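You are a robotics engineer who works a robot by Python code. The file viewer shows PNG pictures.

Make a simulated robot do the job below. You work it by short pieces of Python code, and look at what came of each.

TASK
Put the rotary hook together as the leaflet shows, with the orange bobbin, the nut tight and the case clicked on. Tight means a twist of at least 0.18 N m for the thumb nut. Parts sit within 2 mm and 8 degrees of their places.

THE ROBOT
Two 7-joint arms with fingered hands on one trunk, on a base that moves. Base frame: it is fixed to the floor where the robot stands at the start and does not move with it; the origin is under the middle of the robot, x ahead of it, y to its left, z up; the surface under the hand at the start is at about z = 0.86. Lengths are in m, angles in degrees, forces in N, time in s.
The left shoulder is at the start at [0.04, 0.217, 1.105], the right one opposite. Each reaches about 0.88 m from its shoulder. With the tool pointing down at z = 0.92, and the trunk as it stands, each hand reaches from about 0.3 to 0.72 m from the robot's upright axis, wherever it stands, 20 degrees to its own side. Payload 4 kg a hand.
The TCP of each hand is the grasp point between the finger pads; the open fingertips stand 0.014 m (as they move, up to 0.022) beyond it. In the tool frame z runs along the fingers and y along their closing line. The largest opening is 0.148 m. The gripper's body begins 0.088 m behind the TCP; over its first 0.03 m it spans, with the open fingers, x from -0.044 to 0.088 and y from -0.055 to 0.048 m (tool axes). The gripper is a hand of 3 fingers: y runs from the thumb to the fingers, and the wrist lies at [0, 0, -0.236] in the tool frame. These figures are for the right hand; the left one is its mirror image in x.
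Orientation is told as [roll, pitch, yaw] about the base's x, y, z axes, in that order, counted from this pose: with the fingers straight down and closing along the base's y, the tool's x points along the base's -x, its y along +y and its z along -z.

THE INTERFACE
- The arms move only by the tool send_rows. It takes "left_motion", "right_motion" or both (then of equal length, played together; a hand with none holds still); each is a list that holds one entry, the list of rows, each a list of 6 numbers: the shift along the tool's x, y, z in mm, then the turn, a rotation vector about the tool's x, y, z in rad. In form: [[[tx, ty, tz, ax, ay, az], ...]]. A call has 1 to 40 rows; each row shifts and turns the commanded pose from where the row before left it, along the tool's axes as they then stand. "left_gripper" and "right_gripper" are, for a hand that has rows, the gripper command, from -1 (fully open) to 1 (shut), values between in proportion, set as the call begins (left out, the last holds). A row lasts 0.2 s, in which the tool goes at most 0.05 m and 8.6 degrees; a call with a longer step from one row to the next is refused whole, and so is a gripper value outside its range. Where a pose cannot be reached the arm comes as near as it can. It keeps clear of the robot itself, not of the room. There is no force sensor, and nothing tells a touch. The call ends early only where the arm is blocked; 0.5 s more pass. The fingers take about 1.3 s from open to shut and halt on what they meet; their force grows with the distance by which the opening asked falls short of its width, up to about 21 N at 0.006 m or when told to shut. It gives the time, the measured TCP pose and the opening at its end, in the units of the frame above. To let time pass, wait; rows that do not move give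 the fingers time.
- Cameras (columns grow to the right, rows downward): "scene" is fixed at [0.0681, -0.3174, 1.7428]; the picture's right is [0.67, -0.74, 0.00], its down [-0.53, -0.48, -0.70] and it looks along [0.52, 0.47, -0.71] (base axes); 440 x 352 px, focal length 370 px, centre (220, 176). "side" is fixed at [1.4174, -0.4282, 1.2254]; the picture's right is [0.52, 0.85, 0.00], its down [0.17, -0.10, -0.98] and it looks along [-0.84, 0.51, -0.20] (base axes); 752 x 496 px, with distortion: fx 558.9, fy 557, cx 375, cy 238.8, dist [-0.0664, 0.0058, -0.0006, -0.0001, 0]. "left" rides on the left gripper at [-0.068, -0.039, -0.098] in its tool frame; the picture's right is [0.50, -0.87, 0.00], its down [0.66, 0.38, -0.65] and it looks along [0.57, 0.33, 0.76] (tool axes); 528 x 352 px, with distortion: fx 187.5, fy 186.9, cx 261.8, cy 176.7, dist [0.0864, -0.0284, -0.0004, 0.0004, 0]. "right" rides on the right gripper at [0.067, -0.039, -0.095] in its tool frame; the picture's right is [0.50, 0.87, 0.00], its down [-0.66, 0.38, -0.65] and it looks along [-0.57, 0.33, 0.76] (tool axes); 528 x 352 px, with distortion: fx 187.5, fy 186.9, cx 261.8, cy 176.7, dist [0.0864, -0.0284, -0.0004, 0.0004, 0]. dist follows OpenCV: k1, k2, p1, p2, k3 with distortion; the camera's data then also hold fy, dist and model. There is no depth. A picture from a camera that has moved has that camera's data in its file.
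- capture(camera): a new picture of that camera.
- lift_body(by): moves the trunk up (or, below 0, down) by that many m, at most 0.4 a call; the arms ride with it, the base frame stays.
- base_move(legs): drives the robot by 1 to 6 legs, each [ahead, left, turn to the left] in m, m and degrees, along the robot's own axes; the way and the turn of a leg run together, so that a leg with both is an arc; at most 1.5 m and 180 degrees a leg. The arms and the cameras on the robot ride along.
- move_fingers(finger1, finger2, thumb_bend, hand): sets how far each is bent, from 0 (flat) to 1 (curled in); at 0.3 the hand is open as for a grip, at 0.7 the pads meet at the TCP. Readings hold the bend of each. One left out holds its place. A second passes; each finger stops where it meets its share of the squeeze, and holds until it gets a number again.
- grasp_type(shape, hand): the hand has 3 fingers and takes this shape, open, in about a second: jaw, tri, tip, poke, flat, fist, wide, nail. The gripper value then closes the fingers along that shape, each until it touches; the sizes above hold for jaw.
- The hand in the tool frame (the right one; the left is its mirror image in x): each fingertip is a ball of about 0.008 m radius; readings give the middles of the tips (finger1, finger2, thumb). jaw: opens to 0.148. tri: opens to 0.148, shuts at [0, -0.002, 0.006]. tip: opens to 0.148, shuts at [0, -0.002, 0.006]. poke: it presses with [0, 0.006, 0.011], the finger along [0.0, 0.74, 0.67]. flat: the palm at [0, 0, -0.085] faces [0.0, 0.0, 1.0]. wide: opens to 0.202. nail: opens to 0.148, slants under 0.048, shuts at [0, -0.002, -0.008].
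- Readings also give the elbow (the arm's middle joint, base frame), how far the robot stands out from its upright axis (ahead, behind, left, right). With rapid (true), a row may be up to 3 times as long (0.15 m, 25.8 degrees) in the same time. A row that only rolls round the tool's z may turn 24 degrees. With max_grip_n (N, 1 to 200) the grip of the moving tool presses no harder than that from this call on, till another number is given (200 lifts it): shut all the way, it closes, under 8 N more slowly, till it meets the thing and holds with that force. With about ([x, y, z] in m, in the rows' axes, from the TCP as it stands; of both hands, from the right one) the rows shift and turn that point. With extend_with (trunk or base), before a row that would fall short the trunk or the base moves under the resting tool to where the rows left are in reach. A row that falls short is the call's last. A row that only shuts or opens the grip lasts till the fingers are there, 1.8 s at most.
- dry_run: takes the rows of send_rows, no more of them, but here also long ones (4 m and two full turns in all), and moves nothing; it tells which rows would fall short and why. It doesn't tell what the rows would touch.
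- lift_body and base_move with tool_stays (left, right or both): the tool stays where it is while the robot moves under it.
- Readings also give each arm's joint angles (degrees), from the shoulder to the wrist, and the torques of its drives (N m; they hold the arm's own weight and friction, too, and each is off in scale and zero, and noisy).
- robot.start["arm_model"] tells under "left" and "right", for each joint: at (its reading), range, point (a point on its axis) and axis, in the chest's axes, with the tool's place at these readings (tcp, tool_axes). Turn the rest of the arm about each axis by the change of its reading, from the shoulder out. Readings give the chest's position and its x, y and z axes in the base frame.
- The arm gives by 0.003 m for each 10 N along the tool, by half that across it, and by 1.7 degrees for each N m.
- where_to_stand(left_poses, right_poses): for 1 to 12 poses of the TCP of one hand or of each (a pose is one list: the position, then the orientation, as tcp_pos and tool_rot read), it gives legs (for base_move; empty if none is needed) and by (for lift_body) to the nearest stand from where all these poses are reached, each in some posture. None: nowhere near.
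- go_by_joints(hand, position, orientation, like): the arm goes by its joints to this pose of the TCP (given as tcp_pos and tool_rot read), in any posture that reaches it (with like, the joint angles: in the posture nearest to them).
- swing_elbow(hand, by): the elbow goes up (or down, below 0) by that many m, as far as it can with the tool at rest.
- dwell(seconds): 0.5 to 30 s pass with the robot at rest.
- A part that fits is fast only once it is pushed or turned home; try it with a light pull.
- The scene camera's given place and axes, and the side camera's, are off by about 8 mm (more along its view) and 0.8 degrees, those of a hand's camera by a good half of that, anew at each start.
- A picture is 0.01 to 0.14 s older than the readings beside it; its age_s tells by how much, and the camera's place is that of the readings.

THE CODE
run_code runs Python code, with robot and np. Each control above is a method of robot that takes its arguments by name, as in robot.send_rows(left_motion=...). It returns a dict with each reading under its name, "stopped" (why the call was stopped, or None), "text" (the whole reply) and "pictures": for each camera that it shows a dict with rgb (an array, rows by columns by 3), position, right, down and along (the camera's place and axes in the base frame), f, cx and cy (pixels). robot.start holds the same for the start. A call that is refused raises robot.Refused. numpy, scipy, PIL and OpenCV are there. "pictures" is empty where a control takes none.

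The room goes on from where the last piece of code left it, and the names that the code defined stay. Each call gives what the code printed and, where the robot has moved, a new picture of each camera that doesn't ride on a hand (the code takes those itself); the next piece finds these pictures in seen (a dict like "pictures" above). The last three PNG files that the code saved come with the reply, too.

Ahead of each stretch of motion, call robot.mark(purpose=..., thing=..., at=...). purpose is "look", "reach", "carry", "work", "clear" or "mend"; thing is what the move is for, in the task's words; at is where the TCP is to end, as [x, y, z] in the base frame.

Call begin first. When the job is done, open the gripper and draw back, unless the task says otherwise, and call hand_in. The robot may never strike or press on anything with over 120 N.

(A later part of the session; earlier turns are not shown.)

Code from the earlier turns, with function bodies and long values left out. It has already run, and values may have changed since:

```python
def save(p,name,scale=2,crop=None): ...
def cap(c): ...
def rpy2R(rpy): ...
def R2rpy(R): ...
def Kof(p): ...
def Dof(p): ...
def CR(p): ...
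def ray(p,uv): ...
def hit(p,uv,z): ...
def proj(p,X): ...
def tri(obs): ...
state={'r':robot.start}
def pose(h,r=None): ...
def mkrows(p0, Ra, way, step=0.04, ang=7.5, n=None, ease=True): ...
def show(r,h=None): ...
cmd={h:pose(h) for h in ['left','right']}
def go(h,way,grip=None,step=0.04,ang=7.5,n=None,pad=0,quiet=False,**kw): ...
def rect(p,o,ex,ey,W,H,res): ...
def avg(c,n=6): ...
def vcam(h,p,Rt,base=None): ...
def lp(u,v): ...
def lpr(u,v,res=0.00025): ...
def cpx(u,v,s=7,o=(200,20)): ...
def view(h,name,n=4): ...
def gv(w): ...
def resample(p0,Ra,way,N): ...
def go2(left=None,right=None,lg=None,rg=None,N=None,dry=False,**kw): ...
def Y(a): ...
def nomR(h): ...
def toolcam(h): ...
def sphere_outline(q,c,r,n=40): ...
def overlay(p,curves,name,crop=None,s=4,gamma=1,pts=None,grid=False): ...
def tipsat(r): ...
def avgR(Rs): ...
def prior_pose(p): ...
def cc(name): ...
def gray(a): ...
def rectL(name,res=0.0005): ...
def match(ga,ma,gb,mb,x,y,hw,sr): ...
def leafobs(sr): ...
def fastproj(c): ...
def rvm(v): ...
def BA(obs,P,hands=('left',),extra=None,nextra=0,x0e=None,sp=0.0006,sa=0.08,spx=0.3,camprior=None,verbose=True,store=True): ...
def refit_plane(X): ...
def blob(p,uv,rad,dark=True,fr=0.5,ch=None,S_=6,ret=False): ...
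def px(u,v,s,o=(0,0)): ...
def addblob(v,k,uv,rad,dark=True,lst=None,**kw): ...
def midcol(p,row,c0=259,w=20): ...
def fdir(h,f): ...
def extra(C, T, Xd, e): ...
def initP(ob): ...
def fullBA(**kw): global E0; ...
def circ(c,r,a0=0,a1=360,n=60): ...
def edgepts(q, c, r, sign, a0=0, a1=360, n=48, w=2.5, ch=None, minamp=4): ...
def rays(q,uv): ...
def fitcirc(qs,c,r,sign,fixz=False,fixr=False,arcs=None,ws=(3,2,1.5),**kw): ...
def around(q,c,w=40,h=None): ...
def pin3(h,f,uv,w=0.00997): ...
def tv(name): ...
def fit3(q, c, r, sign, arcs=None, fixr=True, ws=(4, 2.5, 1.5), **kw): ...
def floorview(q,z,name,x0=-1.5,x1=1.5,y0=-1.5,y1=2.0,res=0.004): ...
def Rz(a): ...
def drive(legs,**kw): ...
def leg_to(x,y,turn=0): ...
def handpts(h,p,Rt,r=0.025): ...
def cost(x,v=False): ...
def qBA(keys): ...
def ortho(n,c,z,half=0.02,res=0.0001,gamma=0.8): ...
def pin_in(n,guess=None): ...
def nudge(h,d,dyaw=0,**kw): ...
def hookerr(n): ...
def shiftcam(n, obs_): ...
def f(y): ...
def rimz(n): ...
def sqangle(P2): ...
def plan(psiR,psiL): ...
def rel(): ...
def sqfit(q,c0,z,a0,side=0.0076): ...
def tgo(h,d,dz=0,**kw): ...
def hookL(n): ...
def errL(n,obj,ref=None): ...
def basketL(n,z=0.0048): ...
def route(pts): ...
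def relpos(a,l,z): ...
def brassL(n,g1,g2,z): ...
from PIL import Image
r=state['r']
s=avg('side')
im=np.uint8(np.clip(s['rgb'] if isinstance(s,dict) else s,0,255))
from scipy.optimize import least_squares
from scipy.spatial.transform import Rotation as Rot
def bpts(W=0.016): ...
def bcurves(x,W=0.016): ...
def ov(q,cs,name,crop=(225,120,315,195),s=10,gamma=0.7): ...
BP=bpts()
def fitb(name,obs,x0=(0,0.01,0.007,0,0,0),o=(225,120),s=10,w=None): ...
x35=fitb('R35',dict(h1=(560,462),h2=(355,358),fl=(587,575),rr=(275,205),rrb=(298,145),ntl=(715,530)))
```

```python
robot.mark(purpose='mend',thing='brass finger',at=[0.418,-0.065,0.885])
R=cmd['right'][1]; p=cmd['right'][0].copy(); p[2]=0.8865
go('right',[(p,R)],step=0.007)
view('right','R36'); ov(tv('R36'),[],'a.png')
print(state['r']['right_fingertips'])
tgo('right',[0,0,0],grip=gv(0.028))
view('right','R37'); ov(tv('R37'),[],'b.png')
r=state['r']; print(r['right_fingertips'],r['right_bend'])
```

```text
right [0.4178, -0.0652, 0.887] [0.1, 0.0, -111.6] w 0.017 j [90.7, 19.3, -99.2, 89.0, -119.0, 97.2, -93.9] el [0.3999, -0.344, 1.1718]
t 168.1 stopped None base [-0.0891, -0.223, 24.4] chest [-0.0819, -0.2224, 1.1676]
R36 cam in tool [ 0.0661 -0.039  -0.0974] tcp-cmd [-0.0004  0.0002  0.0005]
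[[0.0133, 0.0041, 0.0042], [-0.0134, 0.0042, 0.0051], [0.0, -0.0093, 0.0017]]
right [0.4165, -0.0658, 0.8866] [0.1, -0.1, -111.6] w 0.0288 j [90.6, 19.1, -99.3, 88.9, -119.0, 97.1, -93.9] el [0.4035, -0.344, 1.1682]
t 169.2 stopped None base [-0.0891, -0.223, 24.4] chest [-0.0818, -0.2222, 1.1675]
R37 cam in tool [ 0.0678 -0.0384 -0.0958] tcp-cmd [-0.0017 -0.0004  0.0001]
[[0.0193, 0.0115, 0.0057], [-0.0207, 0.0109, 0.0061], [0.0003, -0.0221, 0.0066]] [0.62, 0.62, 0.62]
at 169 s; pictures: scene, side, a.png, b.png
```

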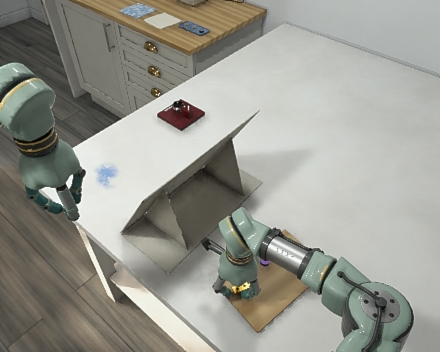

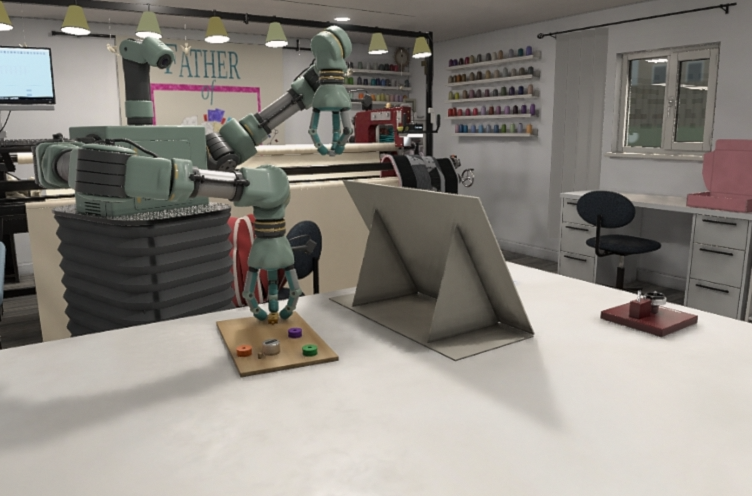

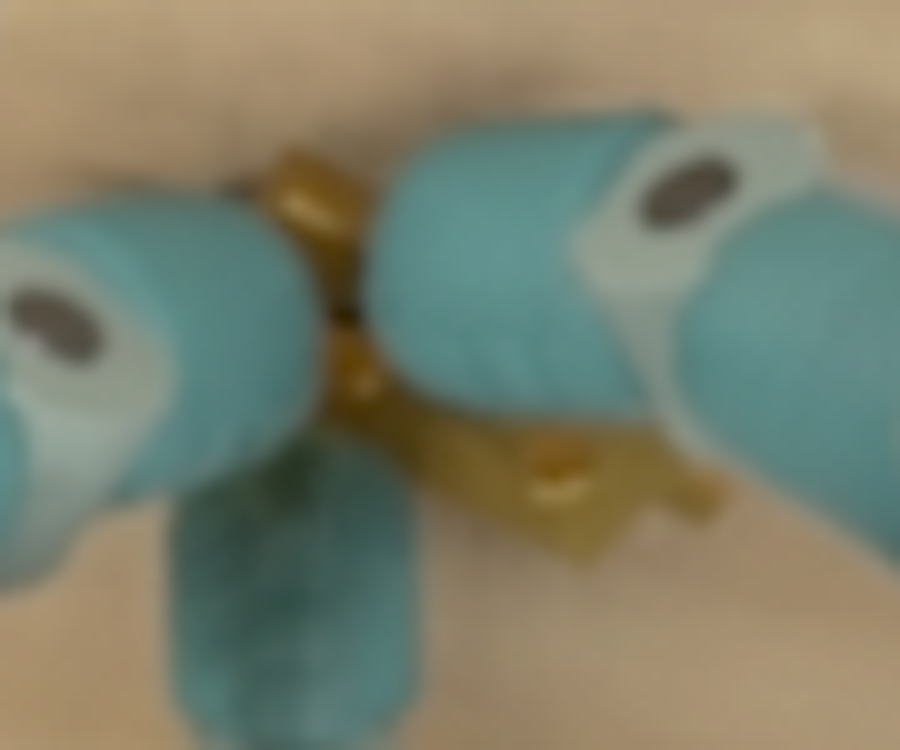

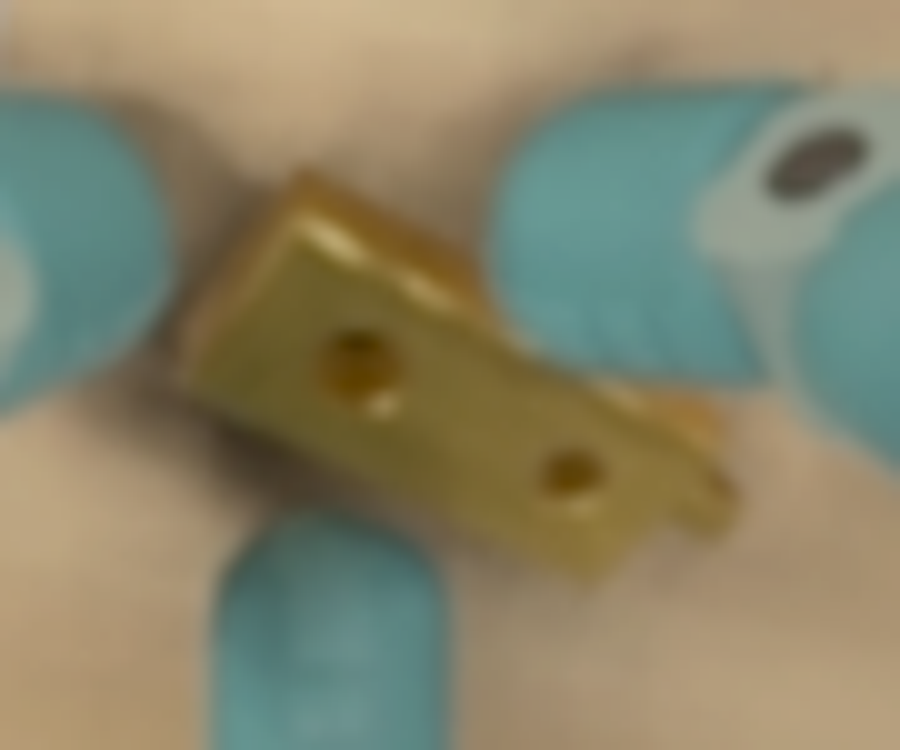

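```python
q=tv('R37'); z=0.8866-0.877
h1=hit(q,px(573,476,10,(225,120)),z); h2=hit(q,px(360,368,10,(225,120)),z)
c=(h1+h2)/2; a=np.degrees(np.arctan2(h1[0]-h2[0],h1[1]-h2[1]))
print(c*1000,np.linalg.norm(h1-h2),a)
x37=fitb('R37',dict(h1=(573,476),h2=(360,368),fl=(590,590),rl=(185,378),rr=(292,226),rrb=(303,168),ntl=(716,542)))
# tool x is at az 180+yaw, tool y at az 90+yaw: a nose leaning to +x means a larger yaw
R=cmd['right'][1]
p=cmd['right'][0]+R@np.array([c[0]+0.0003,c[1]-0.0085,0]); p[2]=0.8848
yaw=248.5+a
go('right',[(p,Y(yaw))],step=0.003,pad=1,max_grip_n=14)
view('right','R38'); ov(tv('R38'),bcurves(np.array([-0.0003,0.0085,0.0075,0,0,0])),'a.png')
```

```text
[-0.6505 12.8527  9.6   ] 0.020238518163021357 -1.5687372156811568
R37 [ 1.2 11.   6.2] [2.3 2.7 3.7] [-0.73  0.05 -0.52 -0.15  1.03 -0.47 -0.09  0.06  0.75  0.27 -0.24 -0.24 -0.2   0.47  0.08  0.09]
right [0.4202, -0.067, 0.8839] [0.0, -0.1, -113.2] w 0.0282 j [90.4, 19.3, -99.3, 88.2, -119.0, 97.1, -93.1] el [0.4024, -0.3451, 1.1658]
t 170.0 stopped None base [-0.0891, -0.223, 24.4] chest [-0.0816, -0.2222, 1.1675]
R38 cam in tool [ 0.0668 -0.0386 -0.0964] tcp-cmd [-0.0019  0.0003 -0.0009]
at 170 s; pictures: scene, side, a.png
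```

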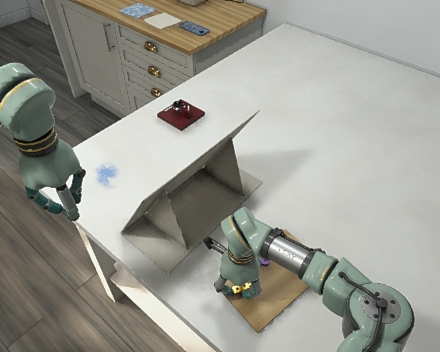

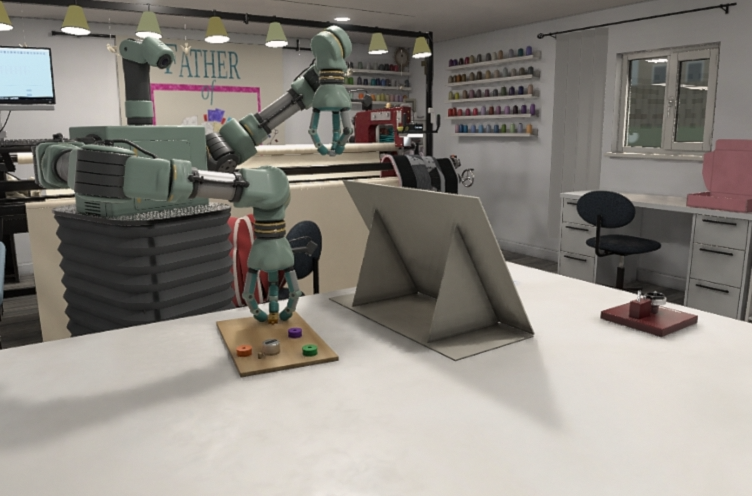

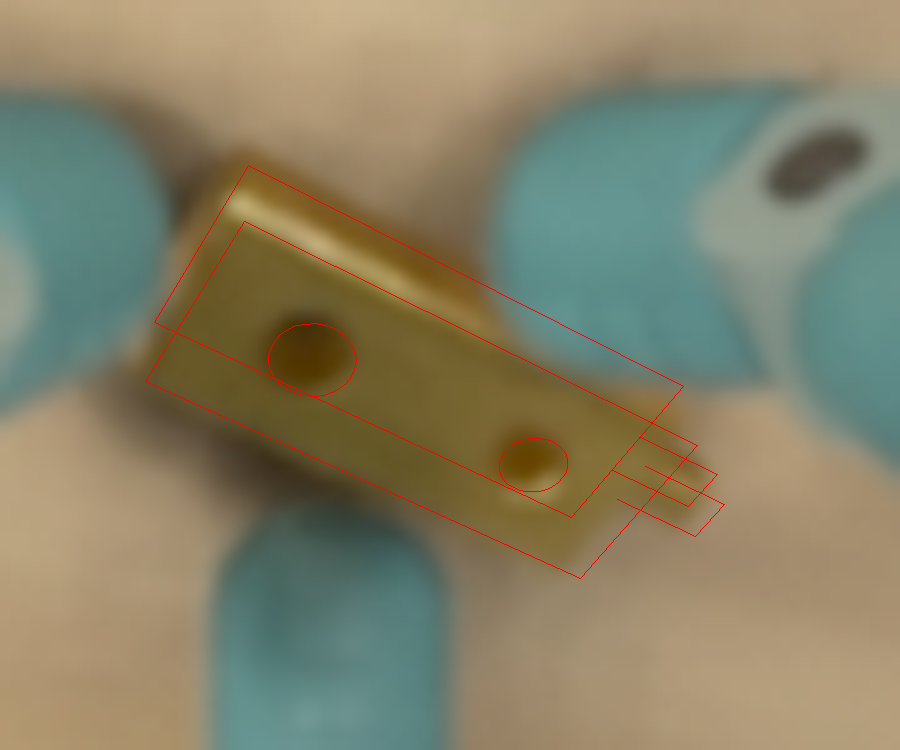

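```python
r=robot.move_fingers(finger1=0.70,finger2=0.70,hand='right'); state['r']=r
print(r['right_fingertips'],r['right_bend'],r['right_tcp_pos'],r['right_joint torques'])
view('right','R39'); ov(tv('R39'),bcurves(np.array([-0.0003,0.0085,0.0075,0,0,0])),'a.png')
```

```text
[[0.015, 0.0077, 0.0096], [-0.0148, 0.0081, 0.0095], [0.0003, -0.0221, 0.0066]] [0.64, 0.64, 0.62] [0.4219, -0.0667, 0.8873] [15.55, -0.53, 3.82, -0.07, 0.23, 0.25, 0.01]
R39 cam in tool [ 0.067  -0.0382 -0.0952] tcp-cmd [-0.0002  0.0006  0.0025]
at 171 s; pictures: scene, side, a.png
```

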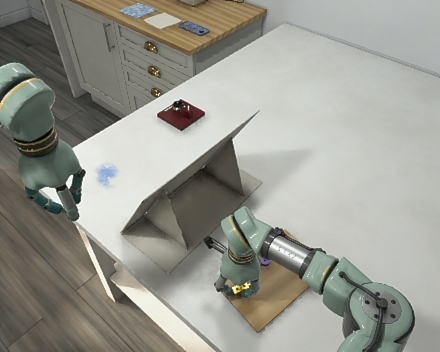

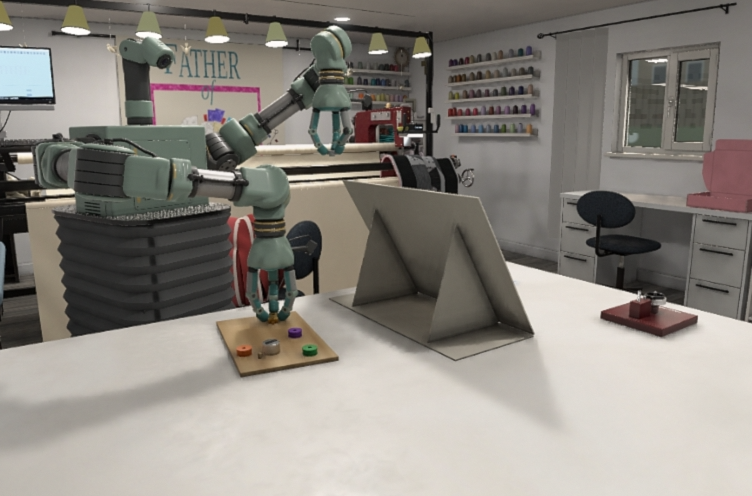

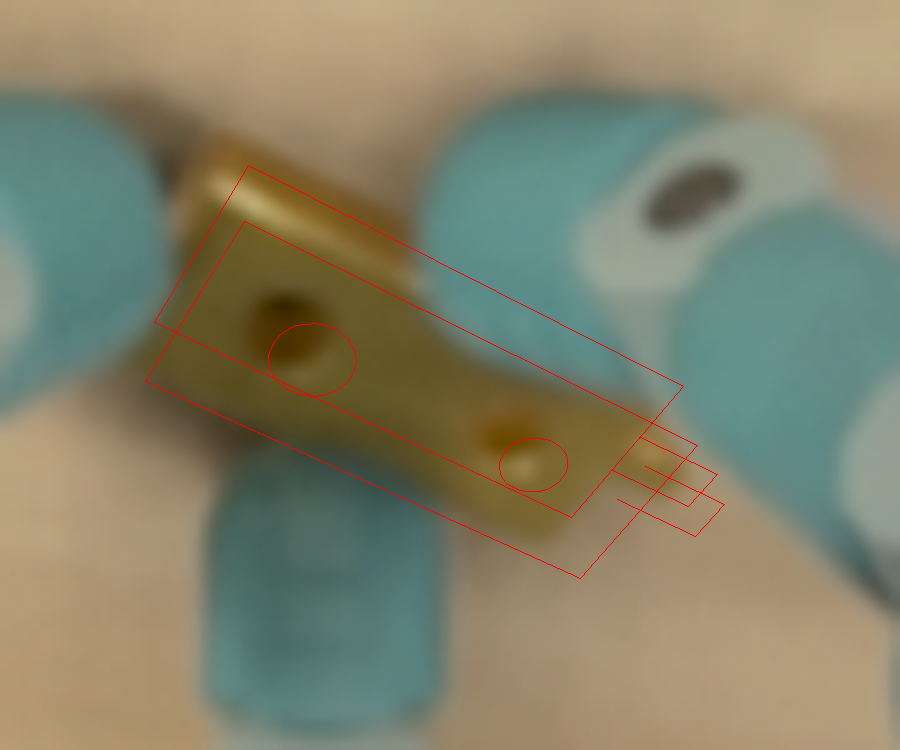

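```python
robot.mark(purpose='carry',thing='brass finger',at=[0.422,-0.067,0.905])
nudge('right',[0,0,0.018],step=0.004,pad=2)
r=state['r']; print(r['right_fingertips'],r['right_bend'],r['right_joint torques'])
view('right','R40'); ov(tv('R40'),bcurves(np.array([-0.0003,0.0075,0.0095,0,0,0])),'a.png')
s=avg('side'); im=np.uint8(np.clip(s['rgb'] if isinstance(s,dict) else s,0,255))
Image.fromarray(im).crop((240,275,310,335)).resize((840,720),Image.BICUBIC).save('c.png')
```

```text
right [0.422, -0.0686, 0.902] [0.0, -0.1, -113.2] w 0.0155 j [92.3, 19.5, -99.0, 88.6, -117.9, 98.4, -93.8] el [0.4013, -0.3474, 1.179]
t 172.8 stopped None base [-0.0891, -0.223, 24.4] chest [-0.0817, -0.2222, 1.1675]
[[0.0094, 0.0065, 0.008], [-0.01, 0.0056, 0.0095], [0.0003, -0.0221, 0.0066]] [0.67, 0.67, 0.62] [17.83, -0.36, 5.07, -1.4, -0.07, 0.26, 0.06]
R40 cam in tool [ 0.0681 -0.041  -0.0957] tcp-cmd [-0.0001 -0.0013 -0.0008]
at 173 s; pictures: scene, side, a.png, c.png
```

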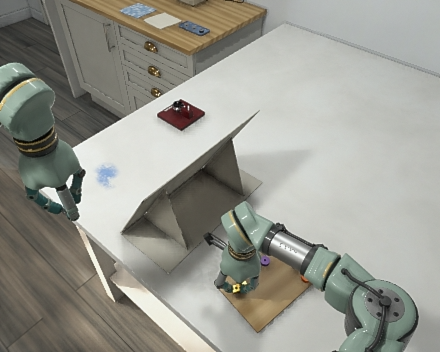

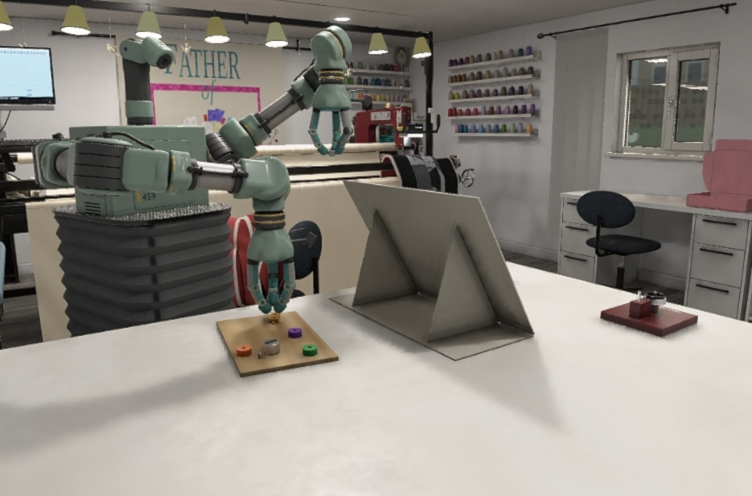

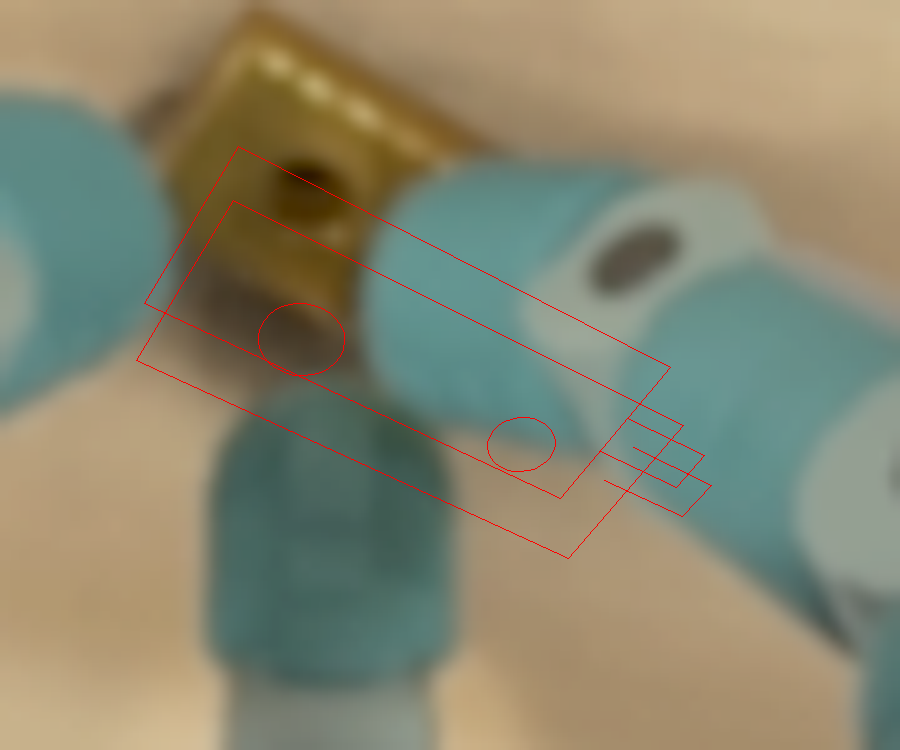

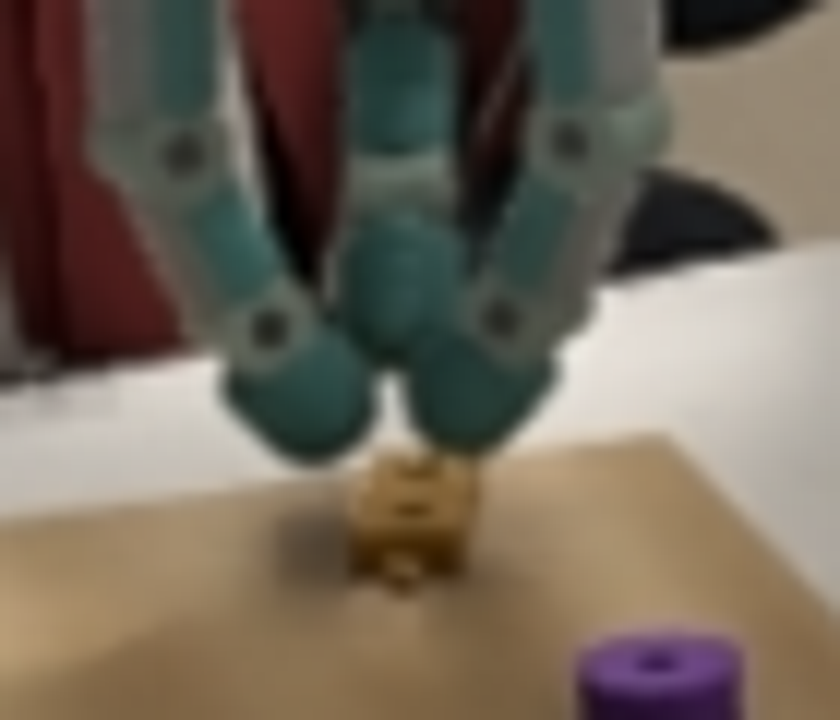

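```python
robot.mark(purpose='mend',thing='brass finger',at=[0.422,-0.067,0.91])
nudge('right',[0,0,0.007])
r=robot.grasp_type(shape='nail',hand='right'); state['r']=r
print(r['right_fingertips'],r['right_grip_width'])
view('right','R41'); save(tv('R41'),'a.png',6,(200,80,330,190))
tgo('right',[0,0,0],grip=gv(0.030),max_grip_n=200)
r=state['r'];print(r['right_fingertips'],r['right_grip_width'],r['right_bend'])
view('right','R42'); save(tv('R42'),'b.png',6,(200,80,330,190))
s=avg('side'); im=np.uint8(np.clip(s['rgb'] if isinstance(s,dict) else s,0,255))
Image.fromarray(im).crop((240,270,310,330)).resize((840,720),Image.BICUBIC).save('c.png')
```

```text
right [0.4219, -0.0671, 0.9092] [0.0, -0.1, -113.2] w 0.0154 j [93.0, 19.6, -98.8, 88.7, -117.5, 99.0, -94.1] el [0.4038, -0.3455, 1.1833]
t 173.6 stopped None base [-0.0891, -0.223, 24.4] chest [-0.0818, -0.2223, 1.1675]
[[0.0691, 0.0396, 0.0066], [-0.069, 0.04, 0.0074], [0.0, -0.0809, 0.0056]] 0.1392
R41 cam in tool [ 0.0665 -0.0391 -0.0968] tcp-cmd [-0.0003  0.0001 -0.0004]
right [0.4218, -0.0673, 0.9094] [0.0, -0.1, -113.2] w 0.0303 j [93.1, 19.6, -98.8, 88.7, -117.5, 99.0, -94.0] el [0.4038, -0.3455, 1.1833]
t 177.4 stopped None base [-0.0891, -0.223, 24.4] chest [-0.0817, -0.2222, 1.1675]
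[[0.0189, 0.0101, -0.0081], [-0.0195, 0.0104, -0.0085], [-0.0001, -0.0232, -0.0082]] 0.0303 [0.67, 0.67, 0.56]
R42 cam in tool [ 0.0666 -0.0393 -0.0968] tcp-cmd [-0.0003  0.     -0.0004]
at 177 s; pictures: scene, side, a.png, b.png, c.png
```

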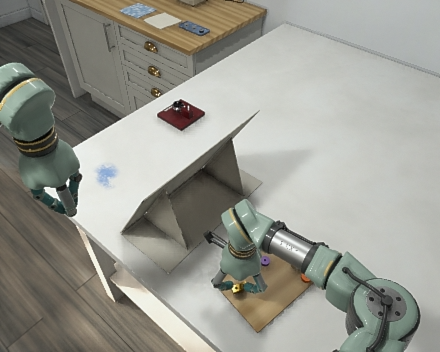

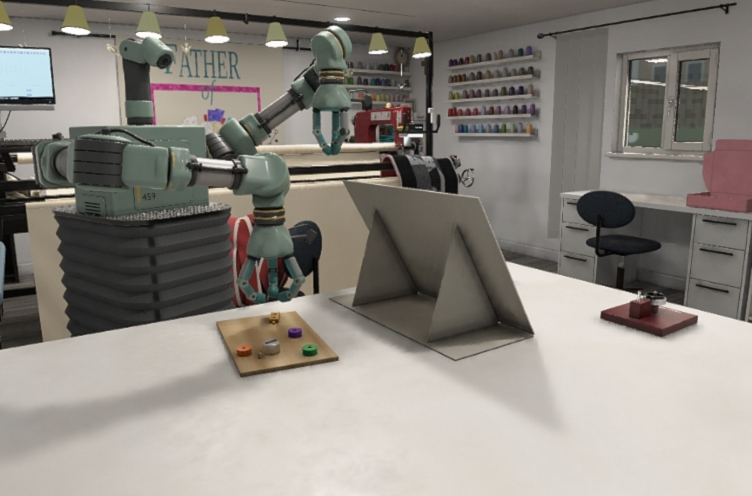

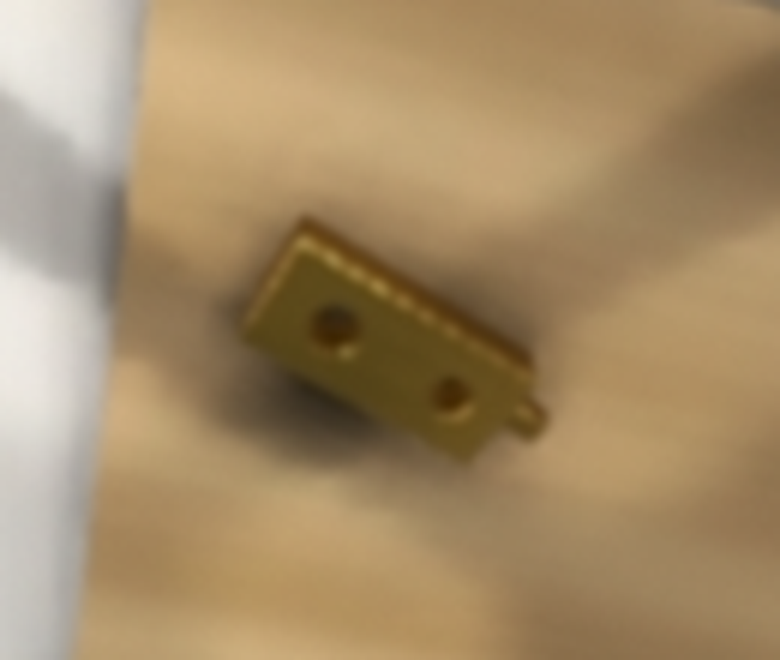

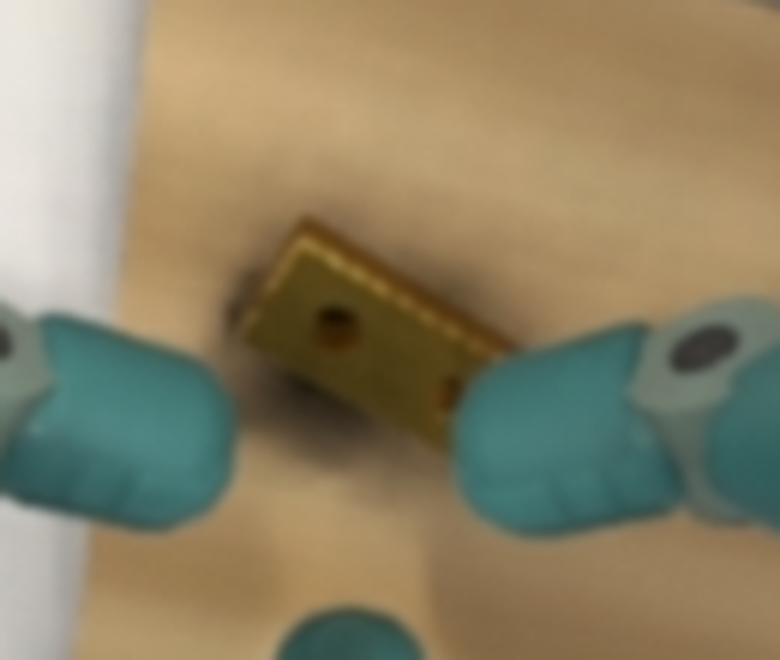

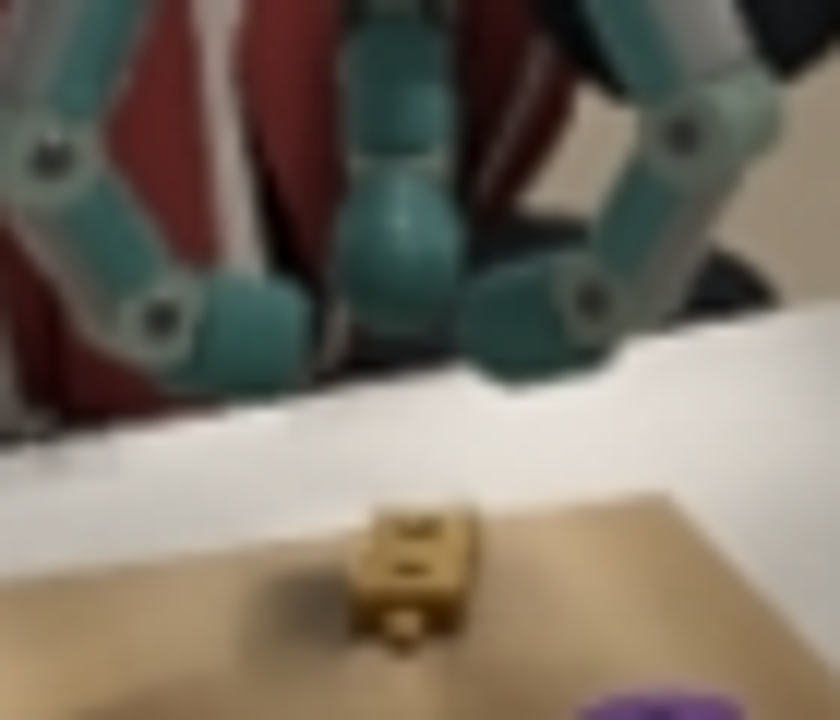

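```python
q=tv('R41'); z=0.9093-0.877
h1=hit(q,px(451,397,6,(200,80)),z); h2=hit(q,px(335,326,6,(200,80)),z)
c=(h1+h2)/2; a=np.degrees(np.arctan2(h1[0]-h2[0],h1[1]-h2[1]))
e1=hit(q,px(243,338,6,(200,80)),z); e2=hit(q,px(470,465,6,(200,80)),z)
a2=np.degrees(np.arctan2(e2[0]-e1[0],e2[1]-e1[1]))
print(c*1000,np.linalg.norm(h1-h2),a,a2)
R=cmd['right'][1]
yaw=R2rpy(R)[2]+(a+a2)/2
cw=cmd['right'][0]+R@np.array([c[0],c[1],0])
Rn=Y(yaw)
p=cw-Rn@np.array([-0.0003,0.009,0]); p[2]=0.874
pm=p.copy(); pm[2]=0.892
go('right',[(pm,Rn),(p,Rn)],step=0.008,pad=1)
r=state['r'];print(r['right_fingertips'],r['right_joint torques'])
view('right','R43'); ov(tv('R43'),bcurves(np.array([-0.0003,0.009,r['right_tcp_pos'][2]-0.877,0,0,0])),'a.png',crop=(220,125,320,210),s=9)
s=avg('side'); im=np.uint8(np.clip(s['rgb'] if isinstance(s,dict) else s,0,255))
Image.fromarray(im).crop((240,280,310,340)).resize((840,720),Image.BICUBIC).save('c.png')
```

```text
[ 2.673   5.7691 32.3   ] 0.020269033895528237 -4.225893253430105 -2.989342013616608
right [0.4202, -0.0625, 0.8723] [0.2, -0.1, -116.7] w 0.0303 j [89.3, 18.6, -99.5, 87.4, -119.7, 96.3, -89.1] el [0.4018, -0.3388, 1.1602]
t 179.2 stopped None base [-0.0891, -0.223, 24.4] chest [-0.0816, -0.2222, 1.1675]
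[[0.0189, 0.0101, -0.0081], [-0.0209, 0.0123, -0.0075], [-0.0001, -0.0232, -0.0082]] [17.2, -0.24, 5.48, -0.54, -0.11, 0.09, 0.09]
R43 cam in tool [ 0.0656 -0.0388 -0.0975] tcp-cmd [-0.0003  0.0003 -0.0017]
at 179 s; pictures: scene, side, a.png, c.png
```

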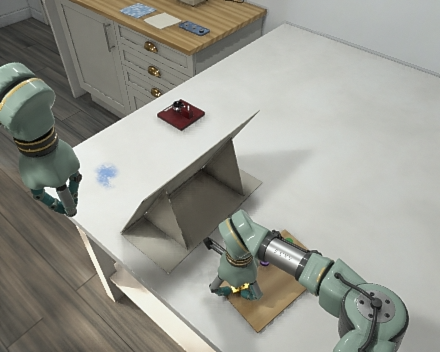

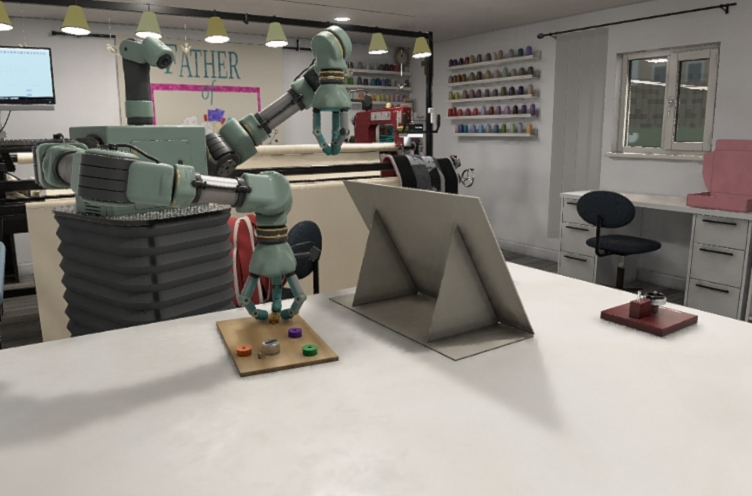

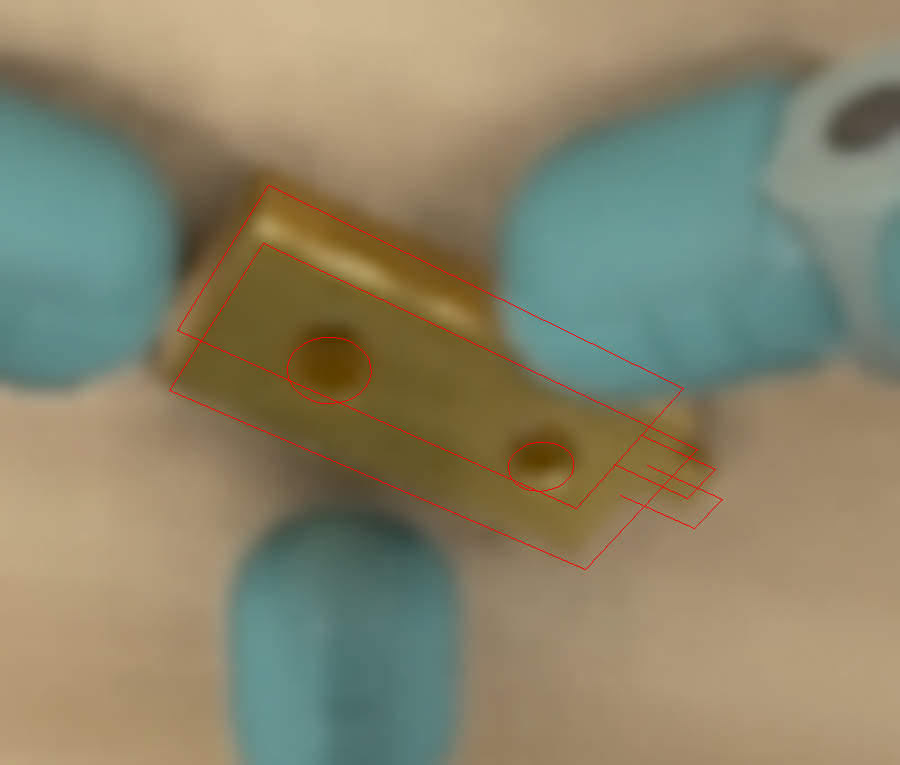

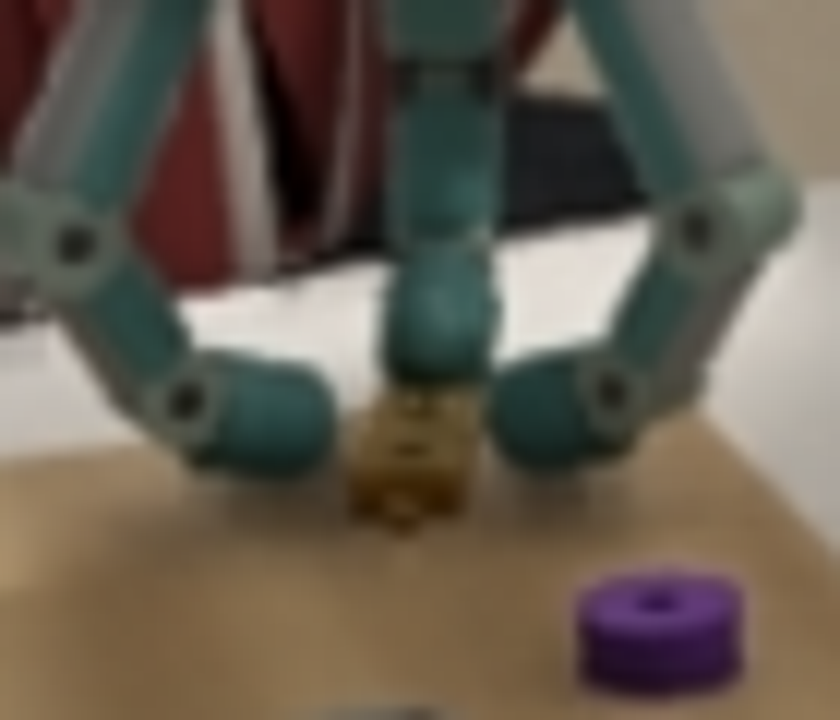

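```python
for zc in (0.8712,0.8695,0.868,0.8665):
    p=cmd['right'][0].copy(); p[2]=zc
    go('right',[(p,cmd['right'][1])],quiet=True)
    r=state['r']; print(zc,r['right_tcp_pos'],r['right_fingertips'],r['right_joint torques'],r['right_joint angles'])
    if r['right_tcp_pos'][2]-zc>0.0006: break
view('right','R44'); ov(tv('R44'),bcurves(np.array([-0.0003,0.009,r['right_tcp_pos'][2]-0.877,0,0,0])),'a.png',crop=(220,125,320,210),s=9)
s=avg('side'); im=np.uint8(np.clip(s['rgb'] if isinstance(s,dict) else s,0,255))
Image.fromarray(im).crop((240,280,310,340)).resize((840,720),Image.BICUBIC).save('c.png')
```

```text
0.8712 [0.4196, -0.0627, 0.8721] [[0.0189, 0.0101, -0.0081], [-0.0209, 0.0123, -0.0075], [-0.0001, -0.0232, -0.0082]] [17.6, 0.76, 5.3, -0.66, -0.15, 0.13, 0.09] [89.1, 18.6, -99.6, 87.5, -119.9, 96.1, -88.9]
R44 cam in tool [ 0.0646 -0.0394 -0.0953] tcp-cmd [-0.0009  0.0001  0.0009]
at 180 s; pictures: scene, side, a.png, c.png
```

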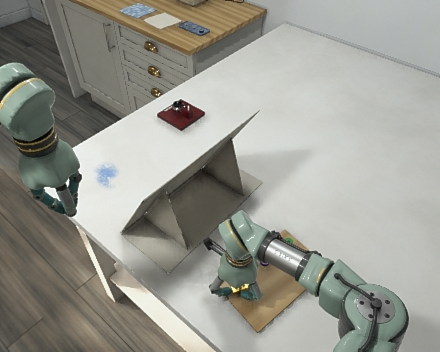

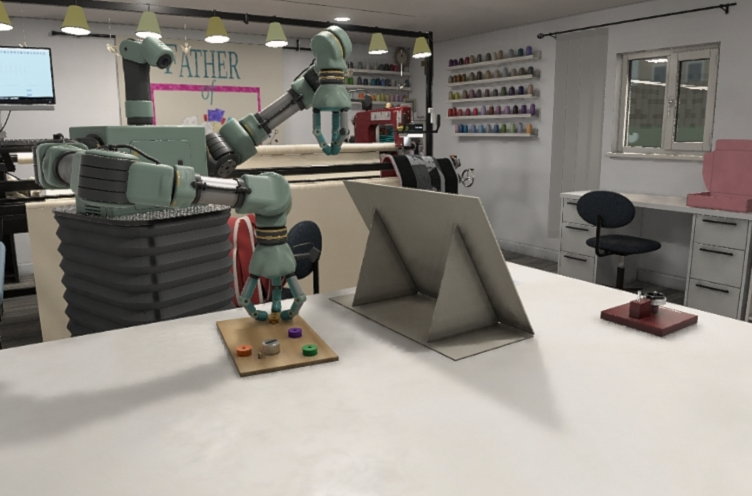

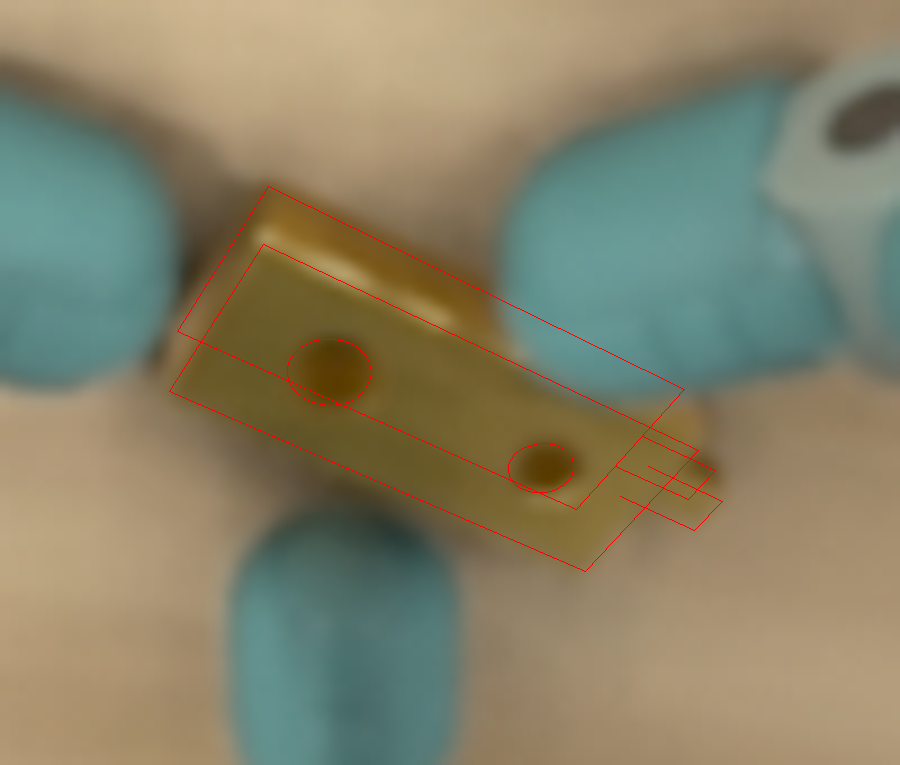

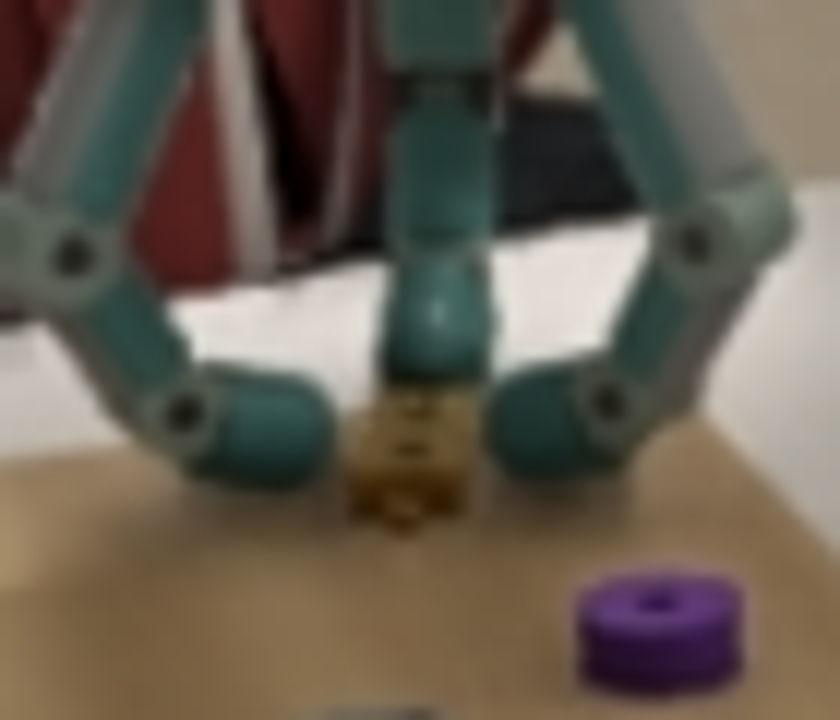

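```python
import cv2
def sideimg():
    s=avg('side'); return np.float32(s['rgb'] if isinstance(s,dict) else s)
def shift(a,b,box):
    x0,y0,x1,y1=box
    A=cv2.cvtColor(a,cv2.COLOR_RGB2GRAY); B=cv2.cvtColor(b,cv2.COLOR_RGB2GRAY)
    T=A[y0:y1,x0:x1]; W=np.float32([[1,0,x0],[0,1,y0]])
    try:
        _,W=cv2.findTransformECC(T,B,W,cv2.MOTION_TRANSLATION,(3,100,1e-6),None,1)
    except Exception as e: return None
    return np.round(W[:,2]-[x0,y0],2)
S0=sideimg()
for zc in (0.8695,0.868):
    p=cmd['right'][0].copy(); p[2]=zc
    go('right',[(p,cmd['right'][1])],quiet=True)
    r=state['r']; S1=sideimg()
    sh=shift(S0,S1,(260,255,286,280))
    print(zc,r['right_tcp_pos'],r['right_fingertips'],r['right_joint torques'],'hand moved mm',sh*2.0)
    S0=S1
    if sh[1]*2.0<0.7: break
view('right','R45'); ov(tv('R45'),bcurves(np.array([-0.0003,0.009,r['right_tcp_pos'][2]-0.877,0,0,0])),'a.png',crop=(220,125,320,210),s=9)
Image.fromarray(np.uint8(np.clip(S1,0,255))).crop((240,280,310,340)).resize((840,720),Image.BICUBIC).save('c.png')
```

```text
0.8695 [0.4202, -0.0631, 0.8692] [[0.0189, 0.0101, -0.0081], [-0.0209, 0.0123, -0.0075], [-0.0001, -0.0232, -0.0082]] [17.65, -0.54, 5.37, -0.83, -0.15, 0.17, 0.03] hand moved mm [0.16 2.24]
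0.868 [0.4202, -0.0625, 0.8674] [[0.0189, 0.0101, -0.0081], [-0.0209, 0.0123, -0.0075], [-0.0001, -0.0232, -0.0082]] [17.5, 0.34, 4.62, -0.7, -0.1, 0.19, -0.02] hand moved mm [0.38 0.9 ]
R45 cam in tool [ 0.0664 -0.0396 -0.0969] tcp-cmd [-0.0003  0.0003 -0.0006]
at 181 s; pictures: scene, side, a.png, c.png
```

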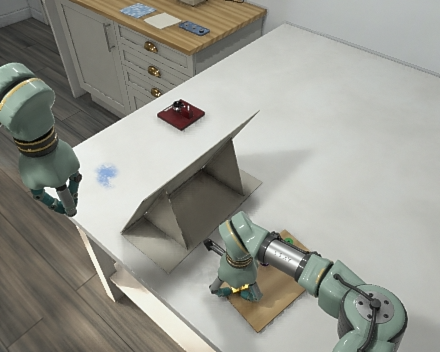

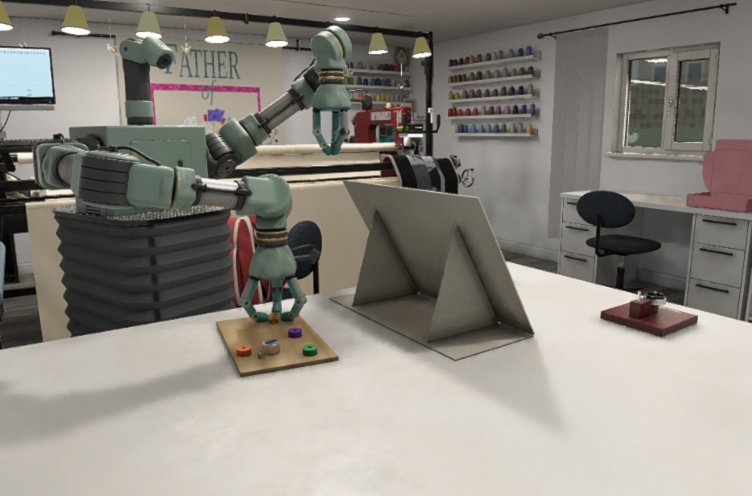

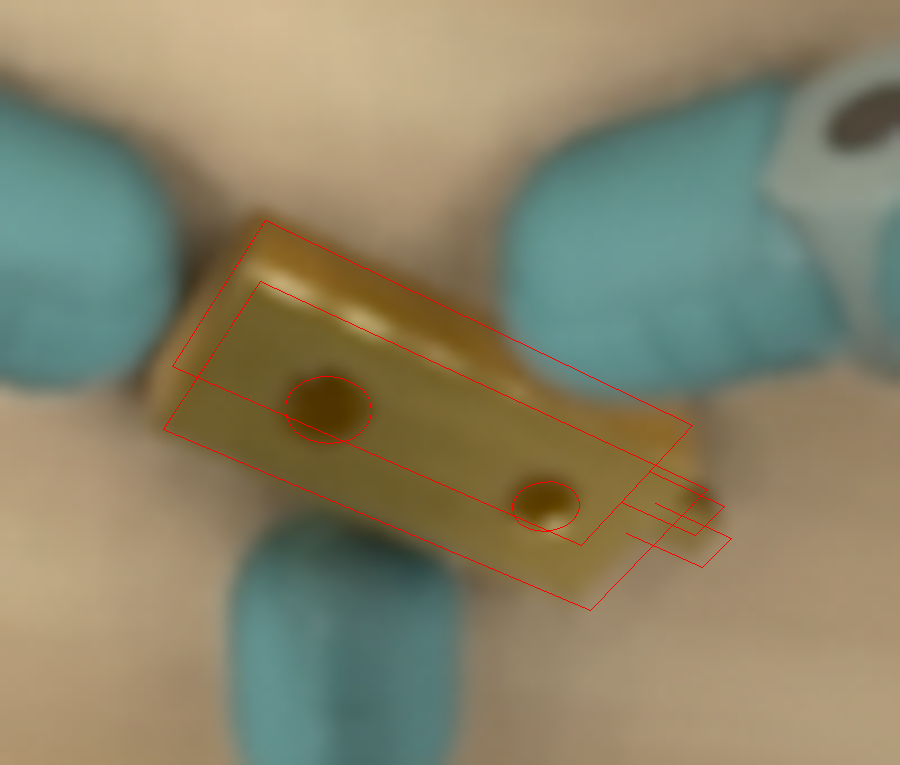

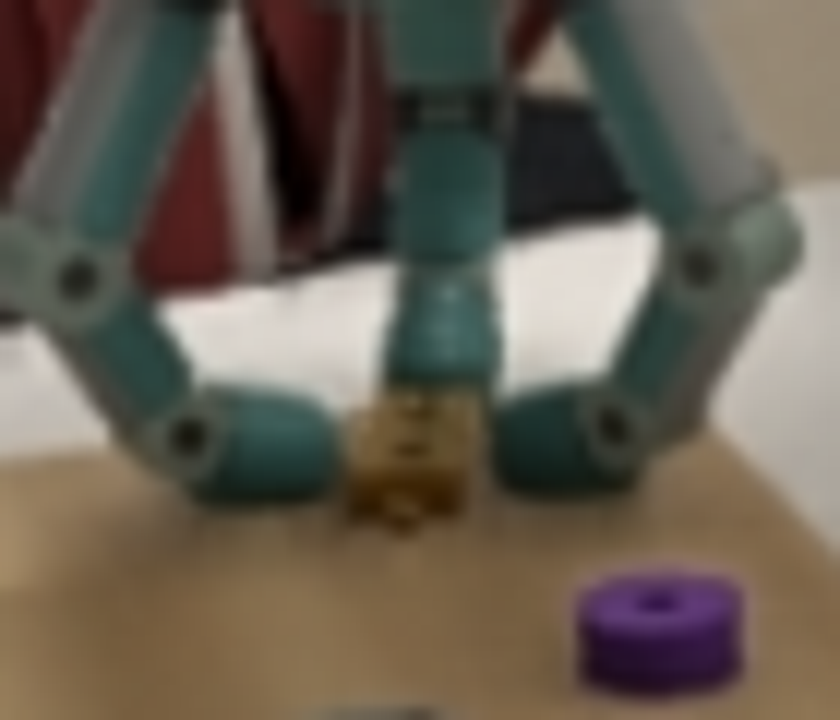

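```python
tgo('right',[0,0,0],grip=1,max_grip_n=5)
r=state['r'];print(r['right_fingertips'],r['right_bend'],r['right_joint torques'])
view('right','R46'); ov(tv('R46'),bcurves(np.array([-0.0003,0.009,-0.0093,0,0,0])),'a.png',crop=(220,125,320,210),s=9)
robot.mark(purpose='carry',thing='brass finger',at=[0.42,-0.063,0.892])
nudge('right',[0,0,0.02],step=0.007,pad=1)
r=state['r'];print(r['right_fingertips'],r['right_bend'],r['right_joint torques'])
view('right','R47'); ov(tv('R47'),bcurves(np.array([-0.0003,0.009,-0.0093,0,0,0])),'b.png',crop=(220,125,320,210),s=9)
S1=sideimg();Image.fromarray(np.uint8(np.clip(S1,0,255))).crop((240,280,310,340)).resize((840,720),Image.BICUBIC).save('c.png')
```

```text
right [0.4191, -0.0616, 0.8674] [0.2, -0.1, -116.7] w 0.0202 j [88.7, 18.5, -99.7, 87.3, -120.0, 95.8, -88.8] el [0.4037, -0.3388, 1.1552]
t 181.7 stopped None base [-0.0891, -0.223, 24.4] chest [-0.0817, -0.2223, 1.1675]
[[0.0161, 0.0078, -0.0073], [-0.0143, 0.0085, -0.0079], [-0.0008, -0.0176, -0.0094]] [0.7, 0.7, 0.58] [17.91, 0.14, 5.09, -0.52, -0.16, 0.21, 0.06]
R46 cam in tool [ 0.0647 -0.0374 -0.0961] tcp-cmd [-0.0014  0.0012 -0.0006]
right [0.4193, -0.0638, 0.8879] [0.2, -0.1, -116.7] w 0.0202 j [90.8, 18.7, -99.3, 88.0, -118.8, 97.3, -89.4] el [0.4051, -0.3413, 1.173]
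t 182.8 stopped None base [-0.0891, -0.223, 24.4] chest [-0.0817, -0.2222, 1.1675]
[[0.0164, 0.0083, -0.0089], [-0.0143, 0.0085, -0.0079], [-0.0008, -0.0176, -0.0094]] [0.7, 0.71, 0.58] [18.35, 0.24, 5.42, -0.84, 0.1, 0.31, -0.03]
R47 cam in tool [ 0.0668 -0.0387 -0.0959] tcp-cmd [-0.0012 -0.001  -0.0001]
at 183 s; pictures: scene, side, a.png, b.png, c.png
```

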